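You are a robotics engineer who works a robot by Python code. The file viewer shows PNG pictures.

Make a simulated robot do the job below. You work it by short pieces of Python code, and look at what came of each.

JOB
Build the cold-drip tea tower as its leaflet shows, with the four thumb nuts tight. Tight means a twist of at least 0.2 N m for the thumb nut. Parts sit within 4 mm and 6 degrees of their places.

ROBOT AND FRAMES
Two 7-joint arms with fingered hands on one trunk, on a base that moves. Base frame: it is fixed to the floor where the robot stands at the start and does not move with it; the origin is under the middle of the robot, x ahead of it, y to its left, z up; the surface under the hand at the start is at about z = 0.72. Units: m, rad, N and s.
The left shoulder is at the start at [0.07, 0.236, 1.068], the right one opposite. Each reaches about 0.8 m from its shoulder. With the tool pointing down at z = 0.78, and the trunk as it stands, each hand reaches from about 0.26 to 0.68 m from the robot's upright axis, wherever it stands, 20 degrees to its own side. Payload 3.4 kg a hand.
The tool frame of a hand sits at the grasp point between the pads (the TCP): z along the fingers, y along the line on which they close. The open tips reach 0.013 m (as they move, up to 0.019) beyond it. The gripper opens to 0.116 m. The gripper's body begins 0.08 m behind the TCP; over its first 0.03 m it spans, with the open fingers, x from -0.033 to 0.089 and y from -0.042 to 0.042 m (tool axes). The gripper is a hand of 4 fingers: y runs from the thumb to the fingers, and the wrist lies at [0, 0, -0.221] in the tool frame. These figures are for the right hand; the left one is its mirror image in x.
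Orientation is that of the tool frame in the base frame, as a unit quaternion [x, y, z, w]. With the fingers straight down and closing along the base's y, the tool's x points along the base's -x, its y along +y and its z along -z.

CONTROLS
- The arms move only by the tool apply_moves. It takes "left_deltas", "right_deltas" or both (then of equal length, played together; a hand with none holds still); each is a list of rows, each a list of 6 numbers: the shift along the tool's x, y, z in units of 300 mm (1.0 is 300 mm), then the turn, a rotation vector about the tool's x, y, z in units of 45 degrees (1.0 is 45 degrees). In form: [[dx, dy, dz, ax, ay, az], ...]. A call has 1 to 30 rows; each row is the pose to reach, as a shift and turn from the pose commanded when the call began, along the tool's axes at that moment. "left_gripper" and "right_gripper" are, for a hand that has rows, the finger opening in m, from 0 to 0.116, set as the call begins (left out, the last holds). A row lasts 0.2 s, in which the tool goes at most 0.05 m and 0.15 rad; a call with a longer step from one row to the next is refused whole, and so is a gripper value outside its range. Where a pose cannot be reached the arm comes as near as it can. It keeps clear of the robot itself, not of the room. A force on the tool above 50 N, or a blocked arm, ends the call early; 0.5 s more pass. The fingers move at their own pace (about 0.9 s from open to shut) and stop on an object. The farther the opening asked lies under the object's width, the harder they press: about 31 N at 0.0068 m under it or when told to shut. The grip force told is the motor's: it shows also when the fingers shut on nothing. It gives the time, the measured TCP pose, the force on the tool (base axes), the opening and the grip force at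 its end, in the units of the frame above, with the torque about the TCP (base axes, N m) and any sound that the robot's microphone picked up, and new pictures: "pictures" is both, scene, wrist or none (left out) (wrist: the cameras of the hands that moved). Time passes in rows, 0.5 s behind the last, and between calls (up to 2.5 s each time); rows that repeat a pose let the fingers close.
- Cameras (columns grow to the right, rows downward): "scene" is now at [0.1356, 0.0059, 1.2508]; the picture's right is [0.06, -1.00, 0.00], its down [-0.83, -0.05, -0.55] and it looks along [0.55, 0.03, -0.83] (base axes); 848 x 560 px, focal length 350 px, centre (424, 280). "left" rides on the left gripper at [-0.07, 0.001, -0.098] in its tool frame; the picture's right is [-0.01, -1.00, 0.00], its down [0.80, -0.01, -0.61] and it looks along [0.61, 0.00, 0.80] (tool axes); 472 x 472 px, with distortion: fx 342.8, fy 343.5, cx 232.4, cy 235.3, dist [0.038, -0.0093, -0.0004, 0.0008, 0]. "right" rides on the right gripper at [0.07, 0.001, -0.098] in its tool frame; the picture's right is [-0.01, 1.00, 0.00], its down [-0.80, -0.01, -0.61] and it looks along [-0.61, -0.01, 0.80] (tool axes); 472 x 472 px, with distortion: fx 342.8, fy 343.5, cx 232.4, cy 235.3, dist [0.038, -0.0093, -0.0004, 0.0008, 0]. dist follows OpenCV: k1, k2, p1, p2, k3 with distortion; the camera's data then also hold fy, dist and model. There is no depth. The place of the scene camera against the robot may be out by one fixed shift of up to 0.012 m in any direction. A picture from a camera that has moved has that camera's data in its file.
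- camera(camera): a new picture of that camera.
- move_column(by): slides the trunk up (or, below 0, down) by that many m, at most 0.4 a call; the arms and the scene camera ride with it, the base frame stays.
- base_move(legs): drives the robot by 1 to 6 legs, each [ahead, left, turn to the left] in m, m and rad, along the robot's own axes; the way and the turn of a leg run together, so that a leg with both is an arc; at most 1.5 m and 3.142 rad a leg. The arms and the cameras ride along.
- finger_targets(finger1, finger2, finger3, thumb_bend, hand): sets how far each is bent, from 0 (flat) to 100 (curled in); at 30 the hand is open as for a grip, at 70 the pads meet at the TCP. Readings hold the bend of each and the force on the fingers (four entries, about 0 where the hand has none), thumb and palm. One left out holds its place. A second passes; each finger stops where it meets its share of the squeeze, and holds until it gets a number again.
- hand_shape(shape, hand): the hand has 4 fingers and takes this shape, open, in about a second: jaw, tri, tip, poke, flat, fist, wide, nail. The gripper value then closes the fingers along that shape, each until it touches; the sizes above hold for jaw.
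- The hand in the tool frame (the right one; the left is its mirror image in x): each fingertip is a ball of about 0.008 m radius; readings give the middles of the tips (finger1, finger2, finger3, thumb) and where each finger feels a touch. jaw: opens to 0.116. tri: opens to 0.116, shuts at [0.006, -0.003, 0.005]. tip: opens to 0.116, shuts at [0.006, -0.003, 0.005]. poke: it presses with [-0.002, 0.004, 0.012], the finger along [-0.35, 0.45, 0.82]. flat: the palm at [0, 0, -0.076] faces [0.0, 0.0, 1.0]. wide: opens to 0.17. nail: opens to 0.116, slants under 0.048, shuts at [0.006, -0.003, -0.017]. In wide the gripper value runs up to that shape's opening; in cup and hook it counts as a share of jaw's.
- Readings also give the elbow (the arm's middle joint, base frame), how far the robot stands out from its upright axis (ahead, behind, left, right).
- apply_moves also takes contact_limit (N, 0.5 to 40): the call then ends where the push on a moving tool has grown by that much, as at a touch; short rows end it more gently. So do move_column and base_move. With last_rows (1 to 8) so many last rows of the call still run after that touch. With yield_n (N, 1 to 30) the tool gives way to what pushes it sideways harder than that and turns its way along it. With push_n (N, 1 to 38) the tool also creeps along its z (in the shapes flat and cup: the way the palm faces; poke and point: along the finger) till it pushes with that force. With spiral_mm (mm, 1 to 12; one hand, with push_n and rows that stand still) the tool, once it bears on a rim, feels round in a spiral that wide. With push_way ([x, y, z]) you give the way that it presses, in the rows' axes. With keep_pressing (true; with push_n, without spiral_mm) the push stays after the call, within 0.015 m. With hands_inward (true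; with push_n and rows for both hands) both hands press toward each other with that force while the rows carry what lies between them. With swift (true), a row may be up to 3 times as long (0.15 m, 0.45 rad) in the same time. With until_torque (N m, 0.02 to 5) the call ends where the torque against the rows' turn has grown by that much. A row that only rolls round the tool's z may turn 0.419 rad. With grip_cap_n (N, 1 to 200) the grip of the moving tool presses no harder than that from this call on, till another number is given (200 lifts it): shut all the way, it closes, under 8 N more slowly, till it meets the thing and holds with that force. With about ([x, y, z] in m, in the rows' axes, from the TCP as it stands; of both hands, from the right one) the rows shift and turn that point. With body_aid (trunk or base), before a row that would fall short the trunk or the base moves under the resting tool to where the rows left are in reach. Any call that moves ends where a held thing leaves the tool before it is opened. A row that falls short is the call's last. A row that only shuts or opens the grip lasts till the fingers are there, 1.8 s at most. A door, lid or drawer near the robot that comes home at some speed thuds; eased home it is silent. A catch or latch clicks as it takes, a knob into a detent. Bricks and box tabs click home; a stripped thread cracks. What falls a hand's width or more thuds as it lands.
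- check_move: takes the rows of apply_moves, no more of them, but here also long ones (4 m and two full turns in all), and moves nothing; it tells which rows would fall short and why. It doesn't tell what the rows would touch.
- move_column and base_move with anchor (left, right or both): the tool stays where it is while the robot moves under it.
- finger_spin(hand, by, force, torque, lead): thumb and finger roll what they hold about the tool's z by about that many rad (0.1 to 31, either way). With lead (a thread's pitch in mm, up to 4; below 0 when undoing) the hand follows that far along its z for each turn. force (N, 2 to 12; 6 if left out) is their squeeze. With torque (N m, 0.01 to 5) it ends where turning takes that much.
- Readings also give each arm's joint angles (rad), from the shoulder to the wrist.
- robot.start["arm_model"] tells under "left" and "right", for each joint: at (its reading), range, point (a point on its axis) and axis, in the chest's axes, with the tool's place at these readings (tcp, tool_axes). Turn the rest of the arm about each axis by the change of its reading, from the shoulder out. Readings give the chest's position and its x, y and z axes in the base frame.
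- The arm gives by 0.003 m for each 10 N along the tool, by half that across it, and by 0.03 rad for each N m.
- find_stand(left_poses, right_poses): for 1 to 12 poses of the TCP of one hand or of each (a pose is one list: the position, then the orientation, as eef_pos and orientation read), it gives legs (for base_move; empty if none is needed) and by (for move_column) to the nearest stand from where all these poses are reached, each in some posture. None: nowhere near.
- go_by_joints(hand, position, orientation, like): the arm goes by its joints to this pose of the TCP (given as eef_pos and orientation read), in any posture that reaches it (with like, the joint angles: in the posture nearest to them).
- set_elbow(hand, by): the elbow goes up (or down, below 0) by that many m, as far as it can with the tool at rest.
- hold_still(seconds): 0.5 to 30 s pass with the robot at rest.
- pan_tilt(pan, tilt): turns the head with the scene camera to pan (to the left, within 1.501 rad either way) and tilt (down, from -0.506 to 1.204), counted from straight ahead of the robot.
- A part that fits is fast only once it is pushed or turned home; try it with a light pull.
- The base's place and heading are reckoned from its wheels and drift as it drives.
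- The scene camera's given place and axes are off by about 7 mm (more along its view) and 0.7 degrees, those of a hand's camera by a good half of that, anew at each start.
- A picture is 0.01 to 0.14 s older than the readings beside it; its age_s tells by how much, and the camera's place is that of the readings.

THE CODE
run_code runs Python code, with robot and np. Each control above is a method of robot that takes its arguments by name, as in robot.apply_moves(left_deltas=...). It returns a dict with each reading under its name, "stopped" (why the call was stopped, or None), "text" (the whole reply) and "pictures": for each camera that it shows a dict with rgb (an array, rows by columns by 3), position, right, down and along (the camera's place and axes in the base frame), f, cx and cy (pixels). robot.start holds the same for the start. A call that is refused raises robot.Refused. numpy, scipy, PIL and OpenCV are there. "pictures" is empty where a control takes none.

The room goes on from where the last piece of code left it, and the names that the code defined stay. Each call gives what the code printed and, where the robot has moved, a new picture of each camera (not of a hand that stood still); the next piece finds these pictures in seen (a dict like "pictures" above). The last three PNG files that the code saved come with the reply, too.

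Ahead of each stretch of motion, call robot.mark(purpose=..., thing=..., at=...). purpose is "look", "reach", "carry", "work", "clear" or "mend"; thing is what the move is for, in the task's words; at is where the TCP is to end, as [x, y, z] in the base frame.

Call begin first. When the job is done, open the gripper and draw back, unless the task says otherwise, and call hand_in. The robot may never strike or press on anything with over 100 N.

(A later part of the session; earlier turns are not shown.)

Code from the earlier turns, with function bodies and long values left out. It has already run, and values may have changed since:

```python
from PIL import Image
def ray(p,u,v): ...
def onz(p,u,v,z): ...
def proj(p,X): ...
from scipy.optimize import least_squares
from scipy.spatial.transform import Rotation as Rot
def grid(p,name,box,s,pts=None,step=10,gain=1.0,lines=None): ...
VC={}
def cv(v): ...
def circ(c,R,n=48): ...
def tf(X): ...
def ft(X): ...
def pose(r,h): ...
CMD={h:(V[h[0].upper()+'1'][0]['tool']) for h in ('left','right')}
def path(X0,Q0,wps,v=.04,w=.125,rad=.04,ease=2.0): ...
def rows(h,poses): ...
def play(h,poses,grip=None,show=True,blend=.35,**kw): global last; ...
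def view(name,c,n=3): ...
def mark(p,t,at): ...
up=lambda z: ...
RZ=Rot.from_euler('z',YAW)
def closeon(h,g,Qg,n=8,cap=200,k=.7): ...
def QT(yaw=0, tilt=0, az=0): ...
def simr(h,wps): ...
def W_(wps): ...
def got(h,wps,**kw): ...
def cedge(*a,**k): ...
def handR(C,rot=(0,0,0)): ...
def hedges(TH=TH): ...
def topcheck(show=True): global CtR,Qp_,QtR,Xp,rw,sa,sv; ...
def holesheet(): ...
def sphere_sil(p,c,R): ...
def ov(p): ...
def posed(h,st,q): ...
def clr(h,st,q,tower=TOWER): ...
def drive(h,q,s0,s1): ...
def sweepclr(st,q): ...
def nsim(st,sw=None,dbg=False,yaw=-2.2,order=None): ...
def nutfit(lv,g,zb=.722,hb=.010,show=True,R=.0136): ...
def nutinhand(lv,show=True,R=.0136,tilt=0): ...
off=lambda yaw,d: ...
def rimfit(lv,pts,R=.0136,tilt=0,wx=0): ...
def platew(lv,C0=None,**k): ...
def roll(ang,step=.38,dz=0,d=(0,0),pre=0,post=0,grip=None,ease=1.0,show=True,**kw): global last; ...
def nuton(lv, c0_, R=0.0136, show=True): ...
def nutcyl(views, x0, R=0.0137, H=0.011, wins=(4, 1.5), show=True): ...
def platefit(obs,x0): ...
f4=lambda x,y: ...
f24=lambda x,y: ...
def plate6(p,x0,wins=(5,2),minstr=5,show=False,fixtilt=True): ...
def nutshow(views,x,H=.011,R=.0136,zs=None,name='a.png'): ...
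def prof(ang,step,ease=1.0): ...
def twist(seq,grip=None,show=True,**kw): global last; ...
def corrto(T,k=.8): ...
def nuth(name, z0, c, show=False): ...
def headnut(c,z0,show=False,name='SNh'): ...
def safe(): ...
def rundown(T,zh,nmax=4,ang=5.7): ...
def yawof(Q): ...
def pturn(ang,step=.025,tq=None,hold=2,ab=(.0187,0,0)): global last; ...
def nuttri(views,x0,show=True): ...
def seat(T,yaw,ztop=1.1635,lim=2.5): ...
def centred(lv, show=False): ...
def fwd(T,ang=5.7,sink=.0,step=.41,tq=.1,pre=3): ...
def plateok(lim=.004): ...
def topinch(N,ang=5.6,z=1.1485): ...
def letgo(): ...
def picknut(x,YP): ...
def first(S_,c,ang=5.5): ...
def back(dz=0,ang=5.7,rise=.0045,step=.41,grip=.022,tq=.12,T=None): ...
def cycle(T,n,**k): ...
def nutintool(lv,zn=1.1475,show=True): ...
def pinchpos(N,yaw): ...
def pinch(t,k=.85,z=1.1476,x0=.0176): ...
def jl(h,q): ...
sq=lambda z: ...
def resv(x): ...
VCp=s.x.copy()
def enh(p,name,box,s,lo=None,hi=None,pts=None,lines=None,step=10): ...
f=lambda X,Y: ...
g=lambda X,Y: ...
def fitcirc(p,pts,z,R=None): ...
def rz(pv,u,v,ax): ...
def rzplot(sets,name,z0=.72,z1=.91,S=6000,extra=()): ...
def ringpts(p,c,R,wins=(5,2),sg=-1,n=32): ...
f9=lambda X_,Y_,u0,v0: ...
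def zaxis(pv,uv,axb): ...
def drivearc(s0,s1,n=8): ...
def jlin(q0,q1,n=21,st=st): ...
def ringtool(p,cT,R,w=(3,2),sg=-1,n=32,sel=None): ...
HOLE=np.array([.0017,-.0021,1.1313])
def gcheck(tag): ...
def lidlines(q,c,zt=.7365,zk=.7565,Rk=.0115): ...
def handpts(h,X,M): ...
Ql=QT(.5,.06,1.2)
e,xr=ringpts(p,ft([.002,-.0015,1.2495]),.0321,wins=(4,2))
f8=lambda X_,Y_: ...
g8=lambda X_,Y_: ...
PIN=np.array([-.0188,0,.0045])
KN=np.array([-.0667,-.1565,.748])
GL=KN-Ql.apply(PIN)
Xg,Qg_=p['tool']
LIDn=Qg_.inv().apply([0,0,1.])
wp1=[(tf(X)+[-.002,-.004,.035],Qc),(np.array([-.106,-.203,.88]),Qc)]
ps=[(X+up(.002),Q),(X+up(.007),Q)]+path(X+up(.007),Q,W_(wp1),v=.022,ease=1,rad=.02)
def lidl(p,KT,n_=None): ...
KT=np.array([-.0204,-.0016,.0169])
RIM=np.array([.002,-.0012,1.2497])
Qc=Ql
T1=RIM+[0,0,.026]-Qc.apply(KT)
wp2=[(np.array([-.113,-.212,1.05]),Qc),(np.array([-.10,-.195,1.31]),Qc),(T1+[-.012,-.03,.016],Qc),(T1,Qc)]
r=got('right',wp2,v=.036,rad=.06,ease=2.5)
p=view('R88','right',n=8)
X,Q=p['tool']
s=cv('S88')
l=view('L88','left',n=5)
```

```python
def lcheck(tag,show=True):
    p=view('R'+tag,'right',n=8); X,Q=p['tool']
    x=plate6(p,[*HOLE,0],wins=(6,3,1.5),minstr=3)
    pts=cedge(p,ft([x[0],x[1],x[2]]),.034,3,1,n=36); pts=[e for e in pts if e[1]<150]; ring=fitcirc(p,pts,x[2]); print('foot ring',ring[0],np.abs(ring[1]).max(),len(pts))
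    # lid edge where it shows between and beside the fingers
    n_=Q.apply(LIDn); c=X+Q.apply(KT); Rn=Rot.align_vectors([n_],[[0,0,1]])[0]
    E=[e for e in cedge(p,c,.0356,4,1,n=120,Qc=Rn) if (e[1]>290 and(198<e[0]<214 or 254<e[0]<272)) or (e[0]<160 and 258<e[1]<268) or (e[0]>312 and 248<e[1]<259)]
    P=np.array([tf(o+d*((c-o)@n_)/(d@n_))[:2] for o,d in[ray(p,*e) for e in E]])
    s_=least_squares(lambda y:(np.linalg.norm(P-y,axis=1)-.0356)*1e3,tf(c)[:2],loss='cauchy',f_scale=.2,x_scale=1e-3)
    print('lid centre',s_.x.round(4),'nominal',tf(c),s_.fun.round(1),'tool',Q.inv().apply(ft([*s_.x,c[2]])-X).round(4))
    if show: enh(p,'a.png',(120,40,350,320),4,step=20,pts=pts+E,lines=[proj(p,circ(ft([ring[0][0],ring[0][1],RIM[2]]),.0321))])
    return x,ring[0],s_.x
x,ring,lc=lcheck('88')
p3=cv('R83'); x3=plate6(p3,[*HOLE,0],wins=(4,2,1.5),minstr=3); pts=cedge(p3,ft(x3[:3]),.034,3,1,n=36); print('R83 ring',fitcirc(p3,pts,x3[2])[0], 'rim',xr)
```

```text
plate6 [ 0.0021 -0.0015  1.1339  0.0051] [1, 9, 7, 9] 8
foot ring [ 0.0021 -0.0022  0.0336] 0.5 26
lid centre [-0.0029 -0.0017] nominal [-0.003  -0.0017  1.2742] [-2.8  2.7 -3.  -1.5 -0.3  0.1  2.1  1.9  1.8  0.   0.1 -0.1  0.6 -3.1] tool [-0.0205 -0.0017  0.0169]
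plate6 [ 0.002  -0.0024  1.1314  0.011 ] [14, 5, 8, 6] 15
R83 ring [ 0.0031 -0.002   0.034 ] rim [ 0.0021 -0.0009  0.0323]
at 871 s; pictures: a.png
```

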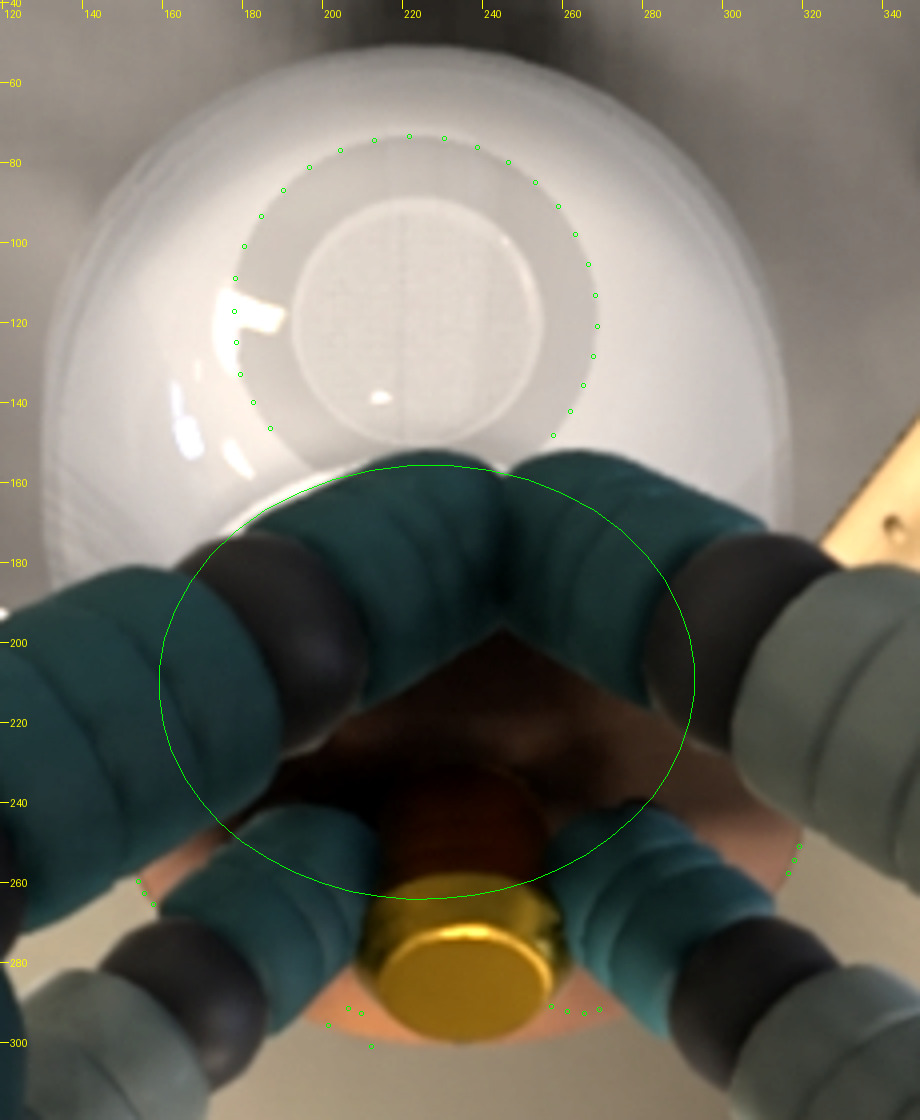

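```python
s=cv('S88'); s4=cv('S84')
f7=lambda X_,Y_:(X_/7+429.5,Y_/7+159.5)
lidp=[f7(*x) for x in[(222,372),(235,325),(268,287),(232,410),(270,452),(330,483),(400,499),(470,499),(530,482)]]
rimp=[f7(*x) for x in[(247,505),(290,545),(340,566),(400,574),(460,565),(510,543),(548,505)]]
for dz in(0,-.002,-.004):
    a_=fitcirc(s,lidp,1.2742+dz,R=.0356); b_=fitcirc(s,rimp,1.2497+dz,R=.0321); print(dz,a_[0][:2],a_[1],b_[0][:2],b_[1],'need',(b_[0]-a_[0])[:2])
for dzl in(-.002,.002):
    a_=fitcirc(s,lidp,1.2742-.003+dzl,R=.0356); b_=fitcirc(s,rimp,1.2497-.003,R=.0321); print('lid dz',dzl,'need',(b_[0]-a_[0])[:2])
l=cv('L88'); axb=ft([.002,-.002,0])
for n,uv in dict(rim=(301.5,354.6),lidtop=(300.8,370),lidbot=(300.5,367.5),plugbot=(300,363.3)).items():
    z,d=zaxis(l,uv,axb); print(n,round(z,4),tf(onz(l,*uv,z)).round(4))
enh(s,'a.png',(450,185,525,255),13,step=5,pts=lidp+rimp)
```

```text
0 [-0.0042  0.0012] [ 0.4 -0.4 -0.5  0.8  0.3 -0.5 -0.8 -0.2  0.5] [-0.0034  0.0009] [ 0.4  0.5  0.1 -0.3 -0.7 -0.2  1.2] need [ 0.0008 -0.0003]
-0.002 [-0.0025  0.0002] [ 0.4 -0.3 -0.3  0.7  0.3 -0.6 -0.8 -0.1  0.7] [-0.0019 -0.0002] [ 0.5  0.5  0.1 -0.3 -0.7 -0.2  1.3] need [ 0.0006 -0.0004]
-0.004 [-0.0008 -0.0009] [ 0.4 -0.3 -0.1  0.7  0.2 -0.6 -0.8  0.   0.9] [-0.0004 -0.0014] [ 0.6  0.5  0.1 -0.4 -0.8 -0.1  1.4] need [ 0.0004 -0.0005]
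lid dz -0.002 need [-0.0013  0.0006]
lid dz 0.002 need [ 0.0021 -0.0015]
rim 1.2491 [ 0.0017 -0.0021  1.2491]
lidtop 1.2745 [-0.002  -0.0028  1.2745]
lidbot 1.2704 [-0.0021 -0.0028  1.2704]
plugbot 1.2635 [-0.0023 -0.0028  1.2635]
at 871 s; pictures: a.png
```

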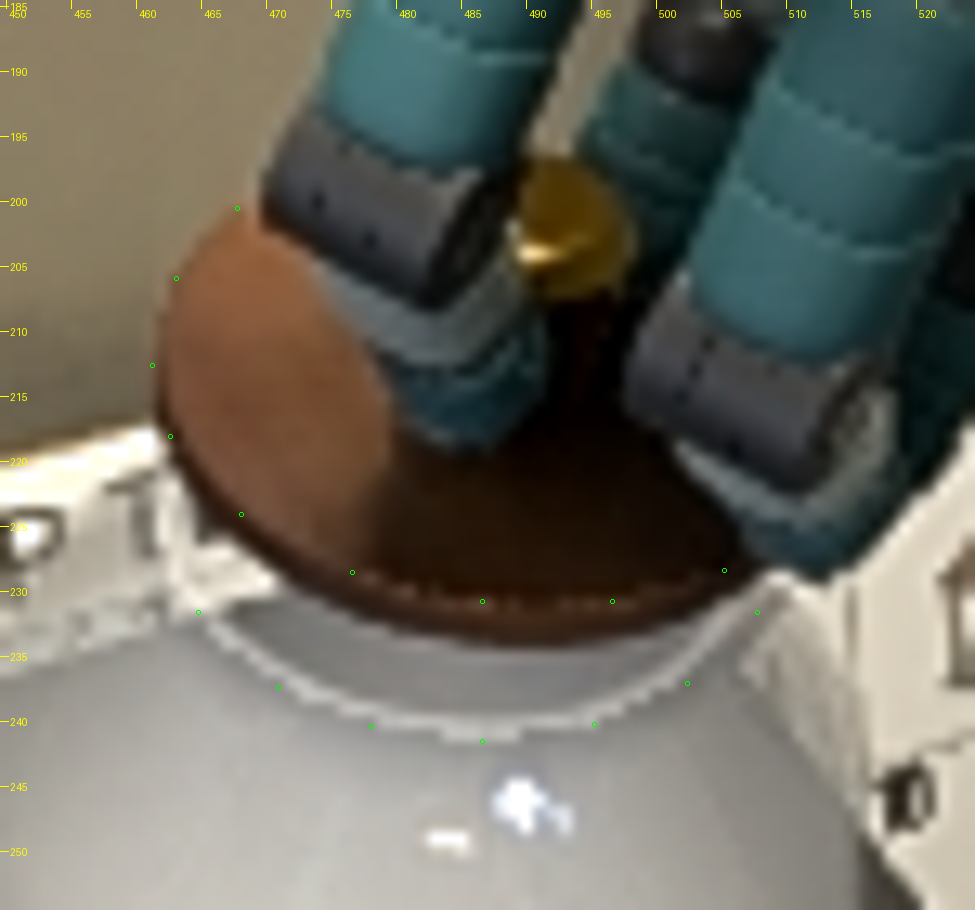

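```python
X,Q=CMD['right']; sh=RZ.apply([.0028,-.001,0])
r=play('right',[(X+sh*.5+up(-.002),Q),(X+sh+up(-.006),Q),(X+sh+up(-.0105),Q)],blend=0)
KT=np.array([-.0213,-.0017,.0169])
x,ring,lc=lcheck('89')
s=view('S89','scene',n=5); VC['S89']=VCp; s=cv('S89'); l=view('L89','left',n=5)
enh(s,'b.png',(450,185,525,255),13,step=5); enh(l,'c.png',(265,325,340,400),12,step=5)
```

```text
right t 873.7 tab [-0.0178 -0.0104  1.2804] lean [0.023 0.052] yaw 0.499 F [0.5, -0.2, -0.4] T [0.02, -0.02, 0.01] gap 0.0086 ff [0.0, 10.8, 10.9, 0.0, 0.1, 0.0]
   q [1.175, 1.435, -0.878, 2.21, 1.723, -1.785, -1.141] elbow(tab) [-0.223 -0.239  1.419] chest [-0.0121, 0.3015, 1.4232]
   | right_touch: [-, [-0.02, 0.0087, 0.0032], [-0.0202, -0.0116, 0.0048], -]
plate6 [ 0.0018 -0.001   1.1303  0.0012] [4, 9, 6, 11] 5
foot ring [ 0.003  -0.0011  0.0339] 0.7 26
lid centre [ 0.0029 -0.0006] nominal [ 0.0029 -0.0008  1.2635] [ 2.9  2.6 -3.2 -2.8 -1.2 -1.  -1.1  1.6  1.4  1.5  0.  -0.   0.1 -0.2  0.1  0.   2.8] tool [-0.0213 -0.0015  0.0169]
at 881 s; pictures: scene, right, a.png, b.png, c.png
```

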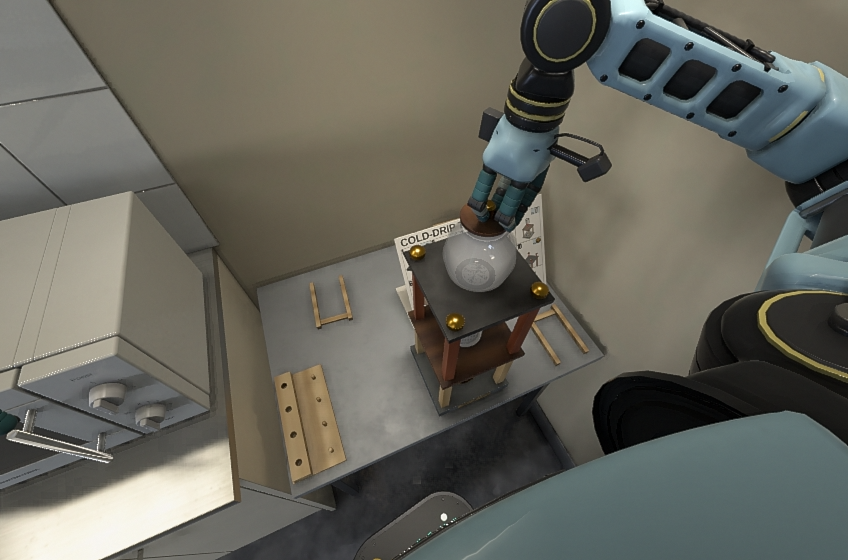

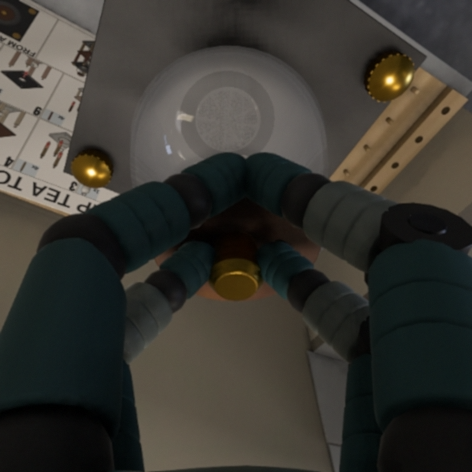

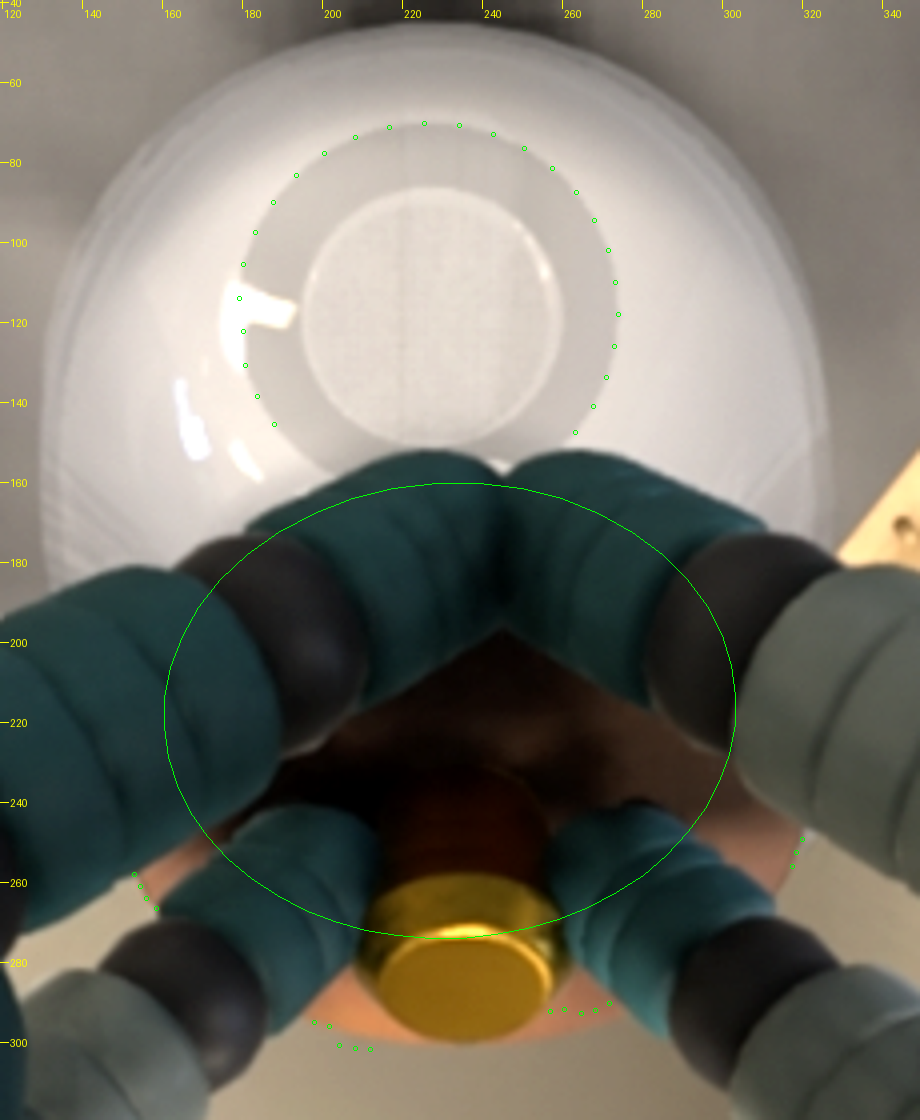

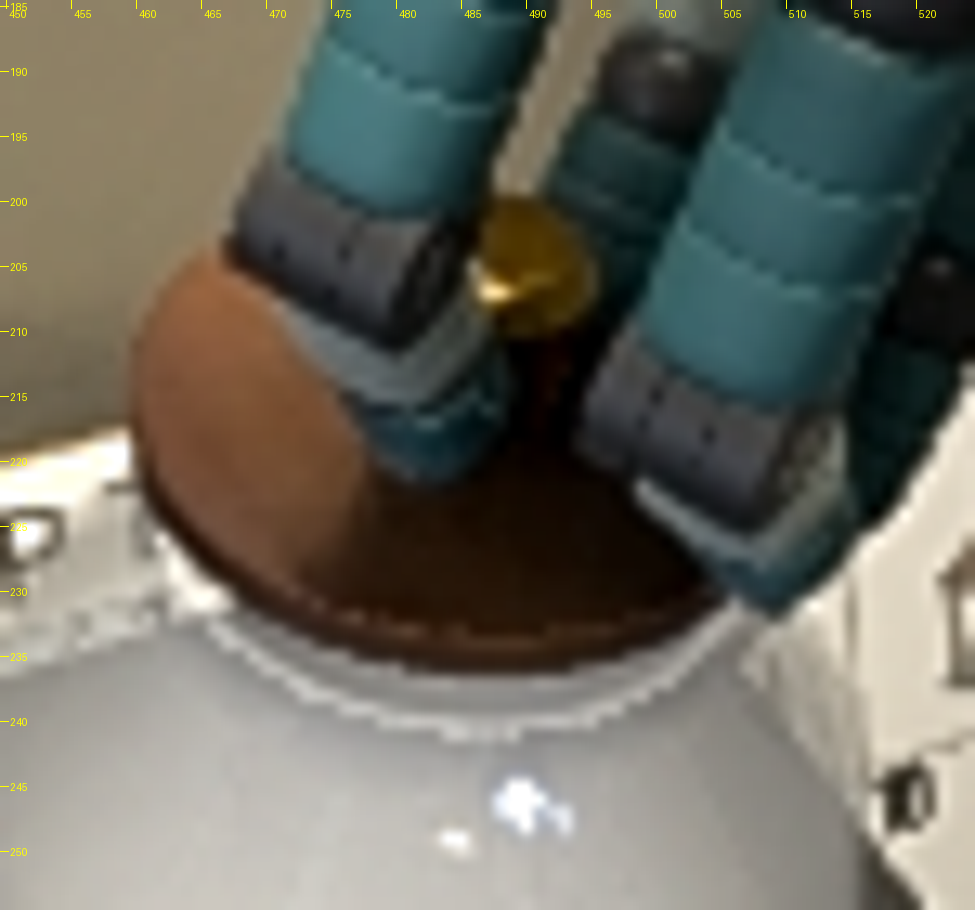

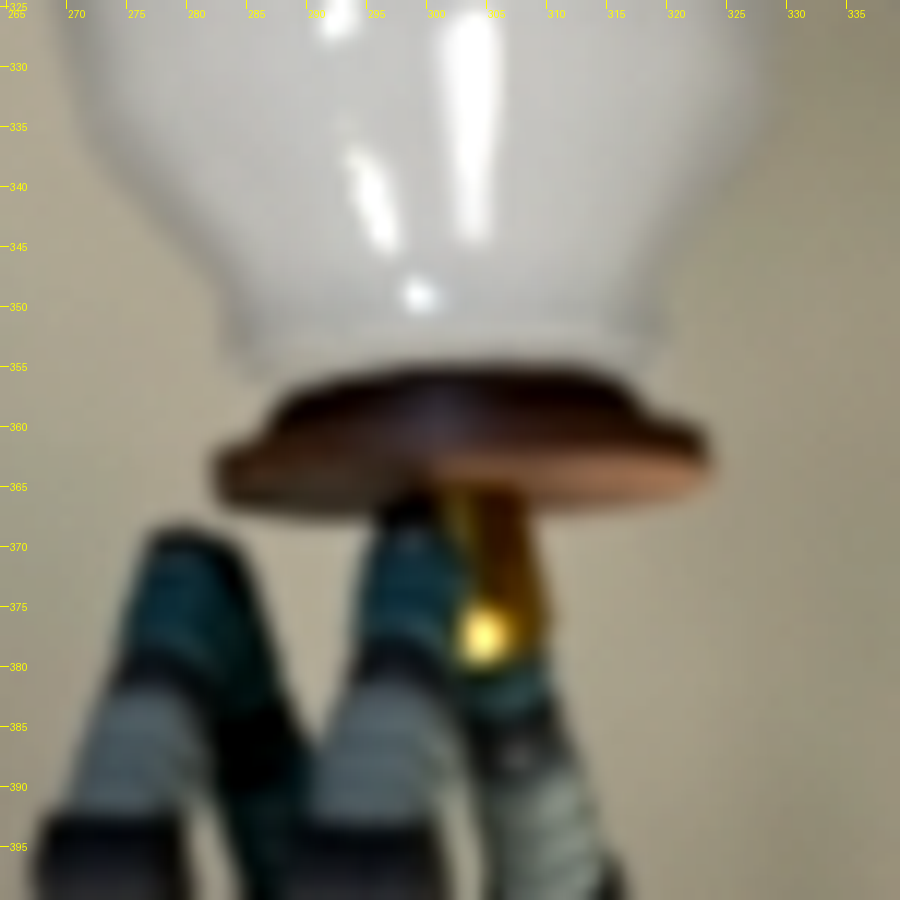

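```python
X,Q=CMD['right']; sh=RZ.apply([-.0006,-.0014,0])
ps=[(X+sh*f_+up(-d),Q) for f_,d in((.6,.001),(1,.003),(1,.005),(1,.007),(1,.0085),(1,.0097),(1,.0109),(1,.012),(1,.013),(1,.014),(1,.015))]
r=play('right',ps,contact_limit=3,blend=0); print(r['stopped'])
s=view('S90','scene',n=3); VC['S90']=VCp; s=cv('S90'); l=view('L90','left',n=3); X,Q=pose(r,'right'); print('lid top',tf(X+Q.apply(KT)))
enh(s,'b.png',(450,185,525,255),13,step=5); enh(l,'c.png',(265,325,340,400),12,step=5)
```

```text
right t 885.5 tab [-0.0172 -0.0135  1.2681] lean [0.025 0.051] yaw 0.499 F [-1.1, 0.8, 2.6] T [0.0, -0.05, 0.0] gap 0.0082 ff [0.1, 12.4, 11.9, 0.0, 0.1, 0.0]
   q [1.145, 1.457, -0.892, 2.22, 1.7, -1.745, -1.157] elbow(tab) [-0.227 -0.242  1.419] chest [-0.0123, 0.3019, 1.4232]
   | right_touch: [-, [-0.0197, 0.0095, 0.0034], [-0.0197, -0.0114, 0.0036], -]
   | stopped in row 11 (right hand): the force on the tool changed by as much as was asked; the commanded pose now lies on the row's line, as far along as the tool got
stopped in row 11 (right hand): the force on the tool changed by as much as was asked; the commanded pose now lies on the row's line, as far along as the tool got
lid top [ 0.0027 -0.004   1.2522]
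at 887 s; pictures: scene, right, b.png, c.png
```

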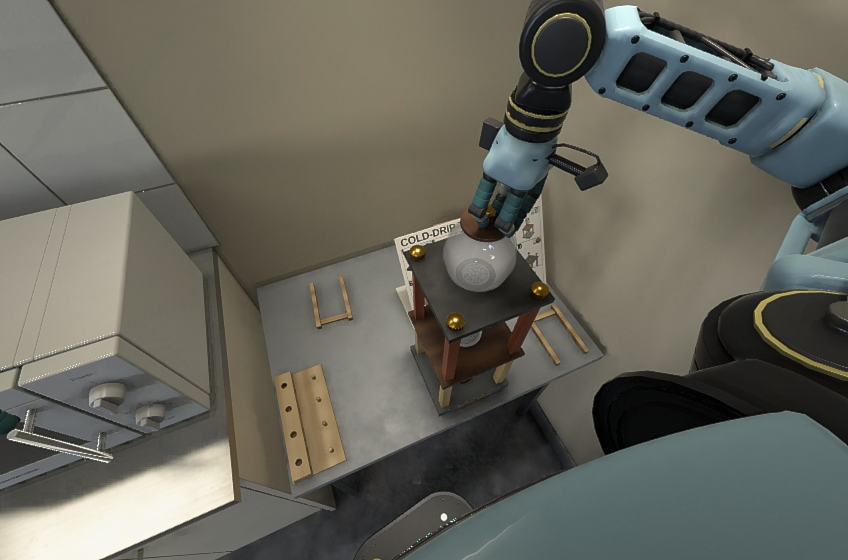

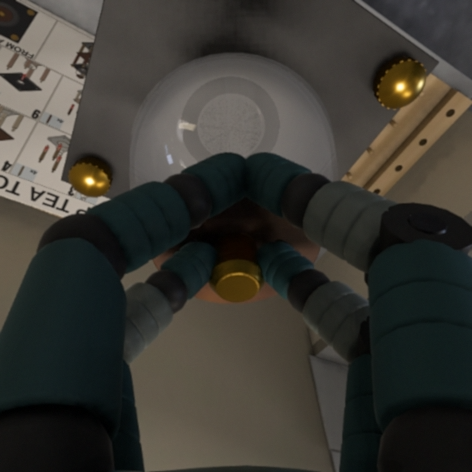

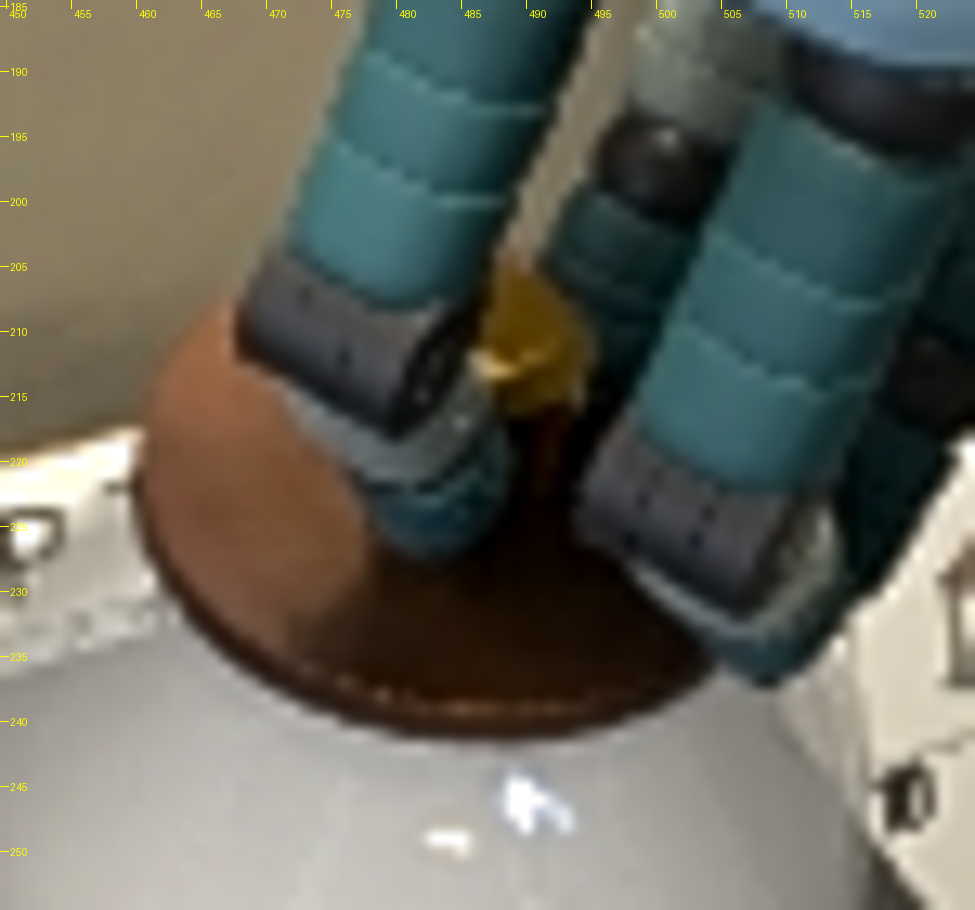

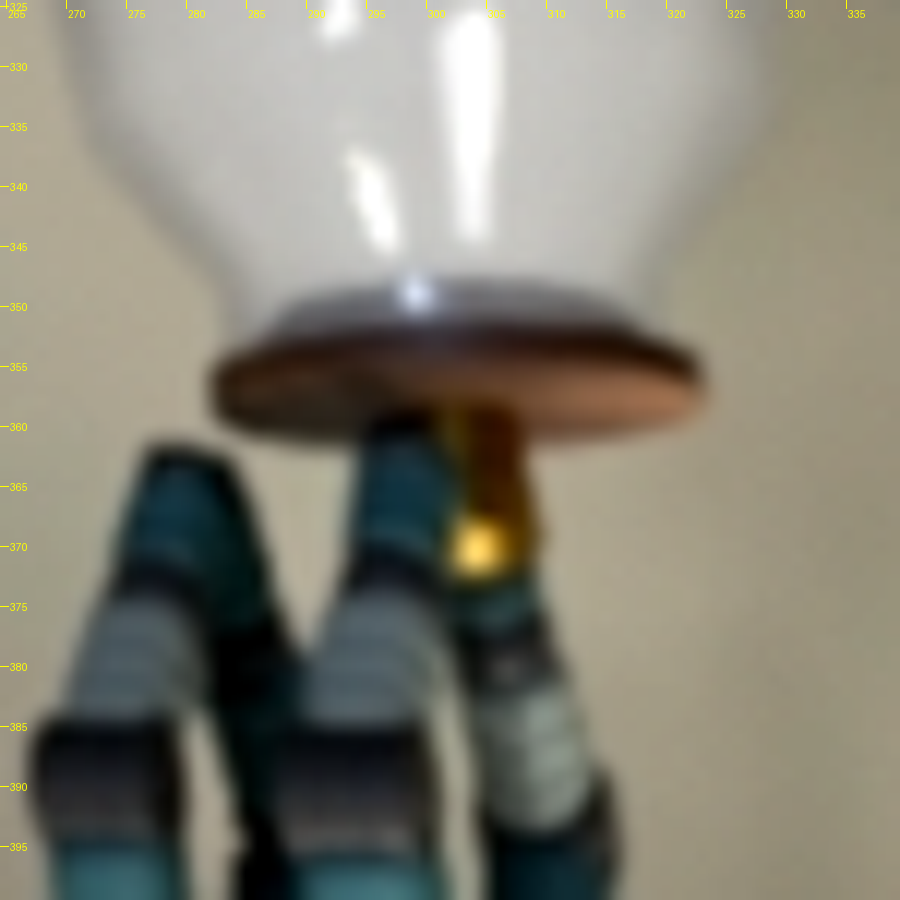

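```python
X,Q=CMD['right']; mark('clear','lid',X+up(.04))
r=play('right',[(X+up(.0003),Q),(X+up(.001),Q),(X+up(.003),Q)]+path(X+up(.003),Q,[(X+up(.04),Q)],v=.015,ease=1),grip=.046)
p=view('R91','right',n=6); s=view('S91','scene',n=4); VC['S91']=VCp; s=cv('S91'); l=view('L91','left',n=5)
x=plate6(p,[*HOLE,0],wins=(6,3,1.5),minstr=3)
pts=cedge(p,ft(x[:3]),.034,3,1,n=36); pts=[e for e in pts if e[1]<135]; print('foot ring',fitcirc(p,pts,x[2])[0])
E=cedge(p,ft([.002,-.002,x[2]+.1225]),.0356,5,0,n=36)
for dz in(.121,.123,.125): print('lid',dz,fitcirc(p,E,x[2]+dz))
enh(p,'a.png',(100,30,380,320),4,step=20,pts=E); enh(s,'b.png',(430,160,550,300),7,step=10); enh(l,'c.png',(235,260,345,400),7,step=10)
```

```text
right t 890.4 tab [-0.0163 -0.0132  1.3089] lean [0.022 0.054] yaw 0.499 F [-1.3, -0.4, 0.1] T [-0.03, 0.01, -0.02] gap 0.046 ff [0.0, 0.1, 0.1, 0.0, 0.0, 0.0]
   q [1.22, 1.401, -0.827, 2.173, 1.766, -1.873, -1.133] elbow(tab) [-0.215 -0.234  1.416] chest [-0.012, 0.3016, 1.4232]
plate6 [ 0.0015 -0.001   1.1308  0.0006] [4, 9, 5, 13] 11
foot ring [ 0.0026 -0.001   0.0337]
lid 0.121 (array([ 0.004 , -0.0016,  0.0368]), array([ 1.5,  1.8,  0.2,  0.2,  0.3,  0.1,  0.1, -0. , -0.1, -0.2, -0.3, -0.5, -0.6, -0.8, -0.9, -0.8, -0.3,  0.1,  0.5,  0.8,  0.9,  1.1,  1.1,  1. ,  0.8,
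        0.6,  0.2, -0.3, -2.9, -2.5, -0.5, -0.3, -0.1, -0. , -0. ,  0.1]))
lid 0.123 (array([ 0.0029, -0.0023,  0.0363]), array([ 1.4,  1.8,  0.2,  0.2,  0.3,  0.1,  0.1, -0. , -0.1, -0.2, -0.3, -0.5, -0.6, -0.8, -0.9, -0.8, -0.3,  0.1,  0.5,  0.7,  0.9,  1.1,  1.1,  1. ,  0.8,
        0.6,  0.2, -0.3, -2.9, -2.5, -0.4, -0.3, -0.1, -0. , -0. ,  0.1]))
lid 0.125 (array([ 0.0018, -0.003 ,  0.0358]), array([ 1.4,  1.8,  0.2,  0.2,  0.3,  0.1,  0.1, -0. , -0.1, -0.2, -0.3, -0.5, -0.6, -0.8, -0.9, -0.8, -0.3,  0.1,  0.5,  0.7,  0.9,  1.1,  1. ,  1. ,  0.8,
        0.6,  0.2, -0.3, -2.9, -2.5, -0.4, -0.2, -0.1, -0. , -0. ,  0.1]))
at 890 s; pictures: scene, right, a.png, b.png, c.png
```

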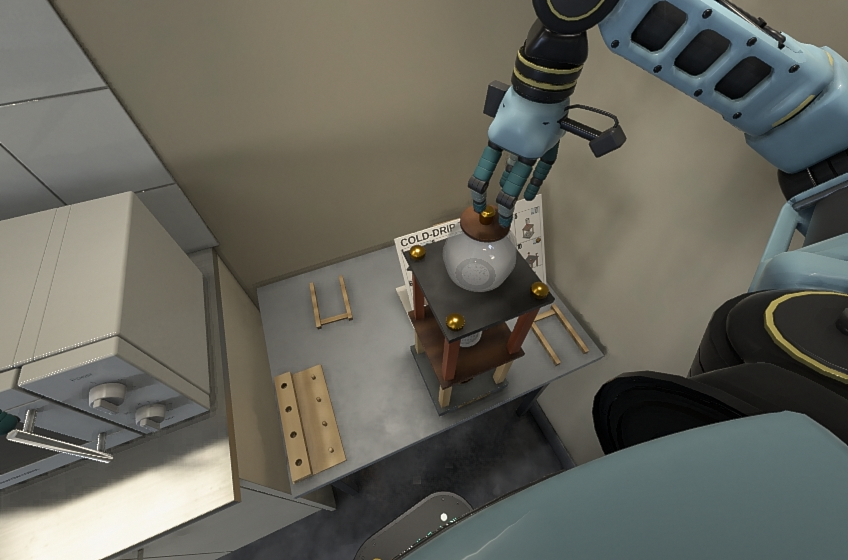

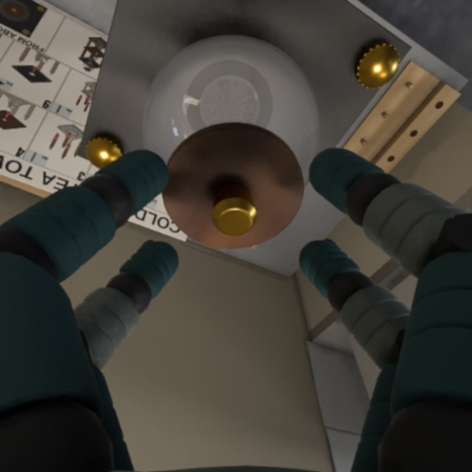

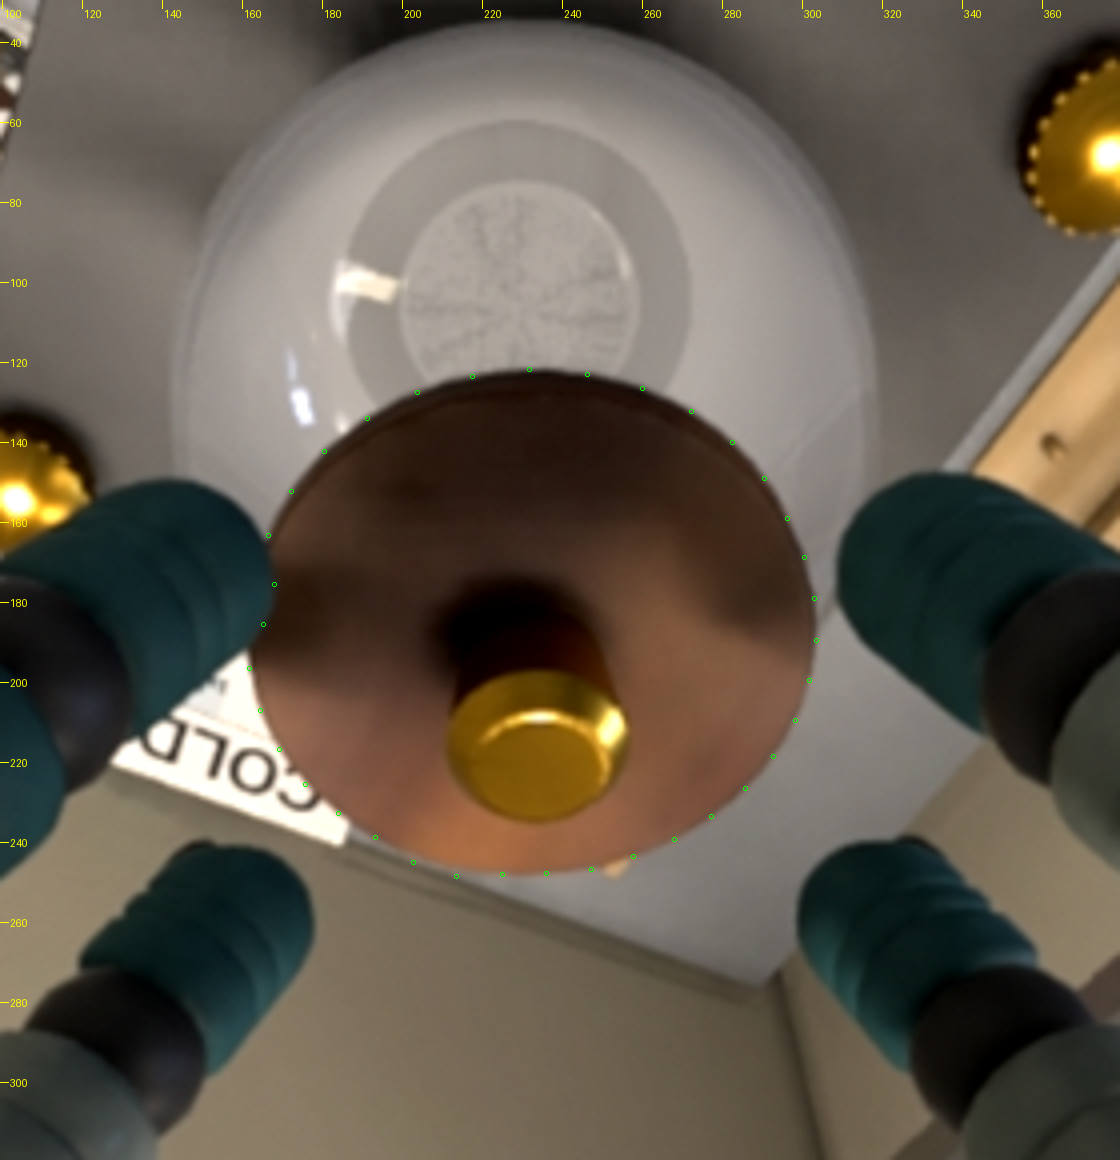

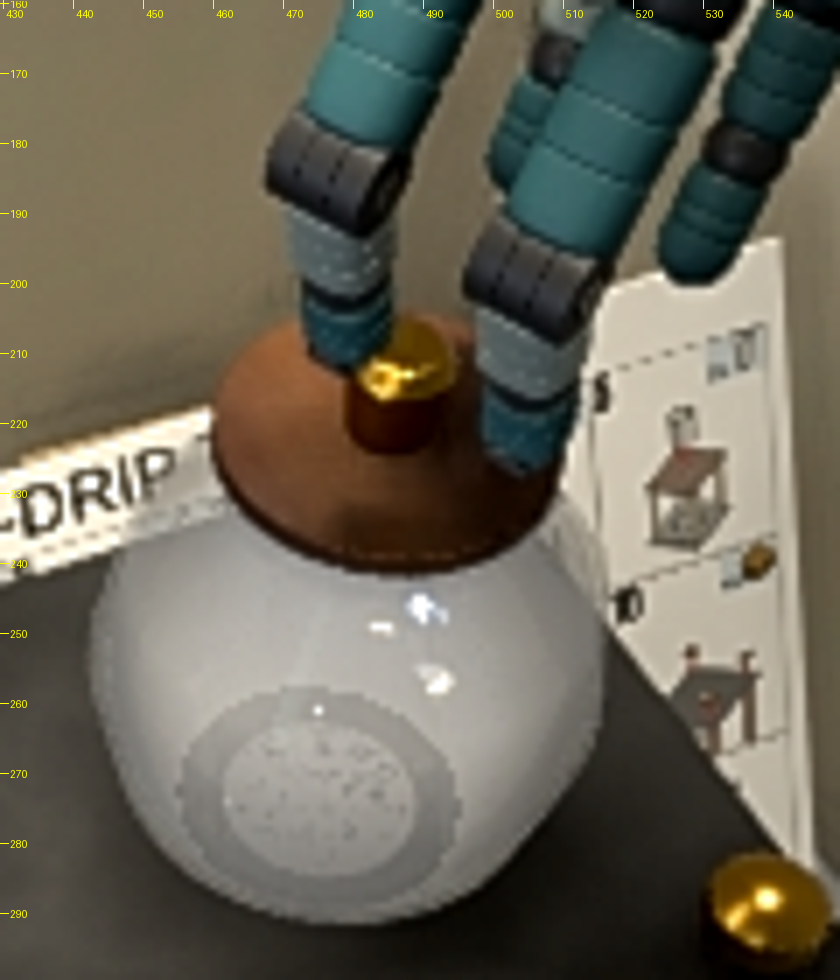

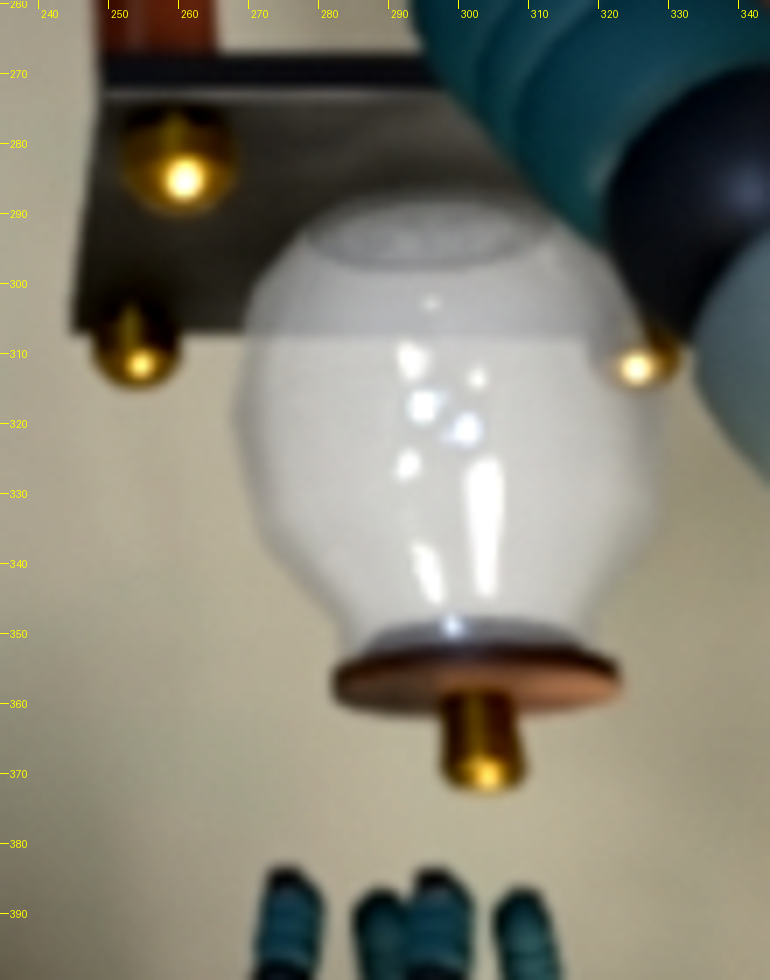

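```python
P=np.array([-.135,-.165,1.27]); wps=[(np.array([-.07,-.085,1.315]),QT(.65,.15,.9)),(P,QT(.85,.3,.88))]
simr('right',wps)
mark('clear','lid',ft(P))
r=got('right',wps,grip=.1,v=.03,rad=.05)
p=view('R92','right',n=8); s=view('S92','scene',n=6); VC['S92']=VCp; s=cv('S92'); l=view('L92','left',n=6)
grid(p,'a.png',(0,0,472,472),2.4,step=20,gain=1.4); enh(s,'b.png',(240,170,620,510),4,step=20); 
im=Image.fromarray(np.clip(l['rgb'].astype(float)*1.4,0,255).astype(np.uint8)).crop((200,90,400,390)).rotate(180).resize((800,1200),Image.BICUBIC); im.save('c.png')
print(plate6(s,[0,-.001,1.13,0],wins=(3,1.5)))
```

```text
sim err 0.000 jl 0.10 sw 0.06 E [-0.48 -0.2   1.46] q [ 1.41  2.47 -1.29  2.34  2.01 -1.41 -2.38] {}
right t 892.7 tab [-0.133  -0.1691  1.2685] lean [0.192 0.235] yaw 0.849 F [0.2, 0.5, 0.5] T [0.03, 0.03, 0.03] gap 0.0992 ff [0.1, 0.0, 0.1, 0.1, 0.1, 0.0]
   q [1.447, 2.442, -1.318, 2.325, 1.984, -1.426, -2.382] elbow(tab) [-0.481 -0.209  1.458] chest [-0.0137, 0.3015, 1.4249]
plate6 [-0.0002 -0.0004  1.1304  0.0046] [9, 14, 22, 12] 0
[-0.0002 -0.0004  1.1304  0.0046]
at 893 s; pictures: scene, right, a.png, b.png, c.png
```

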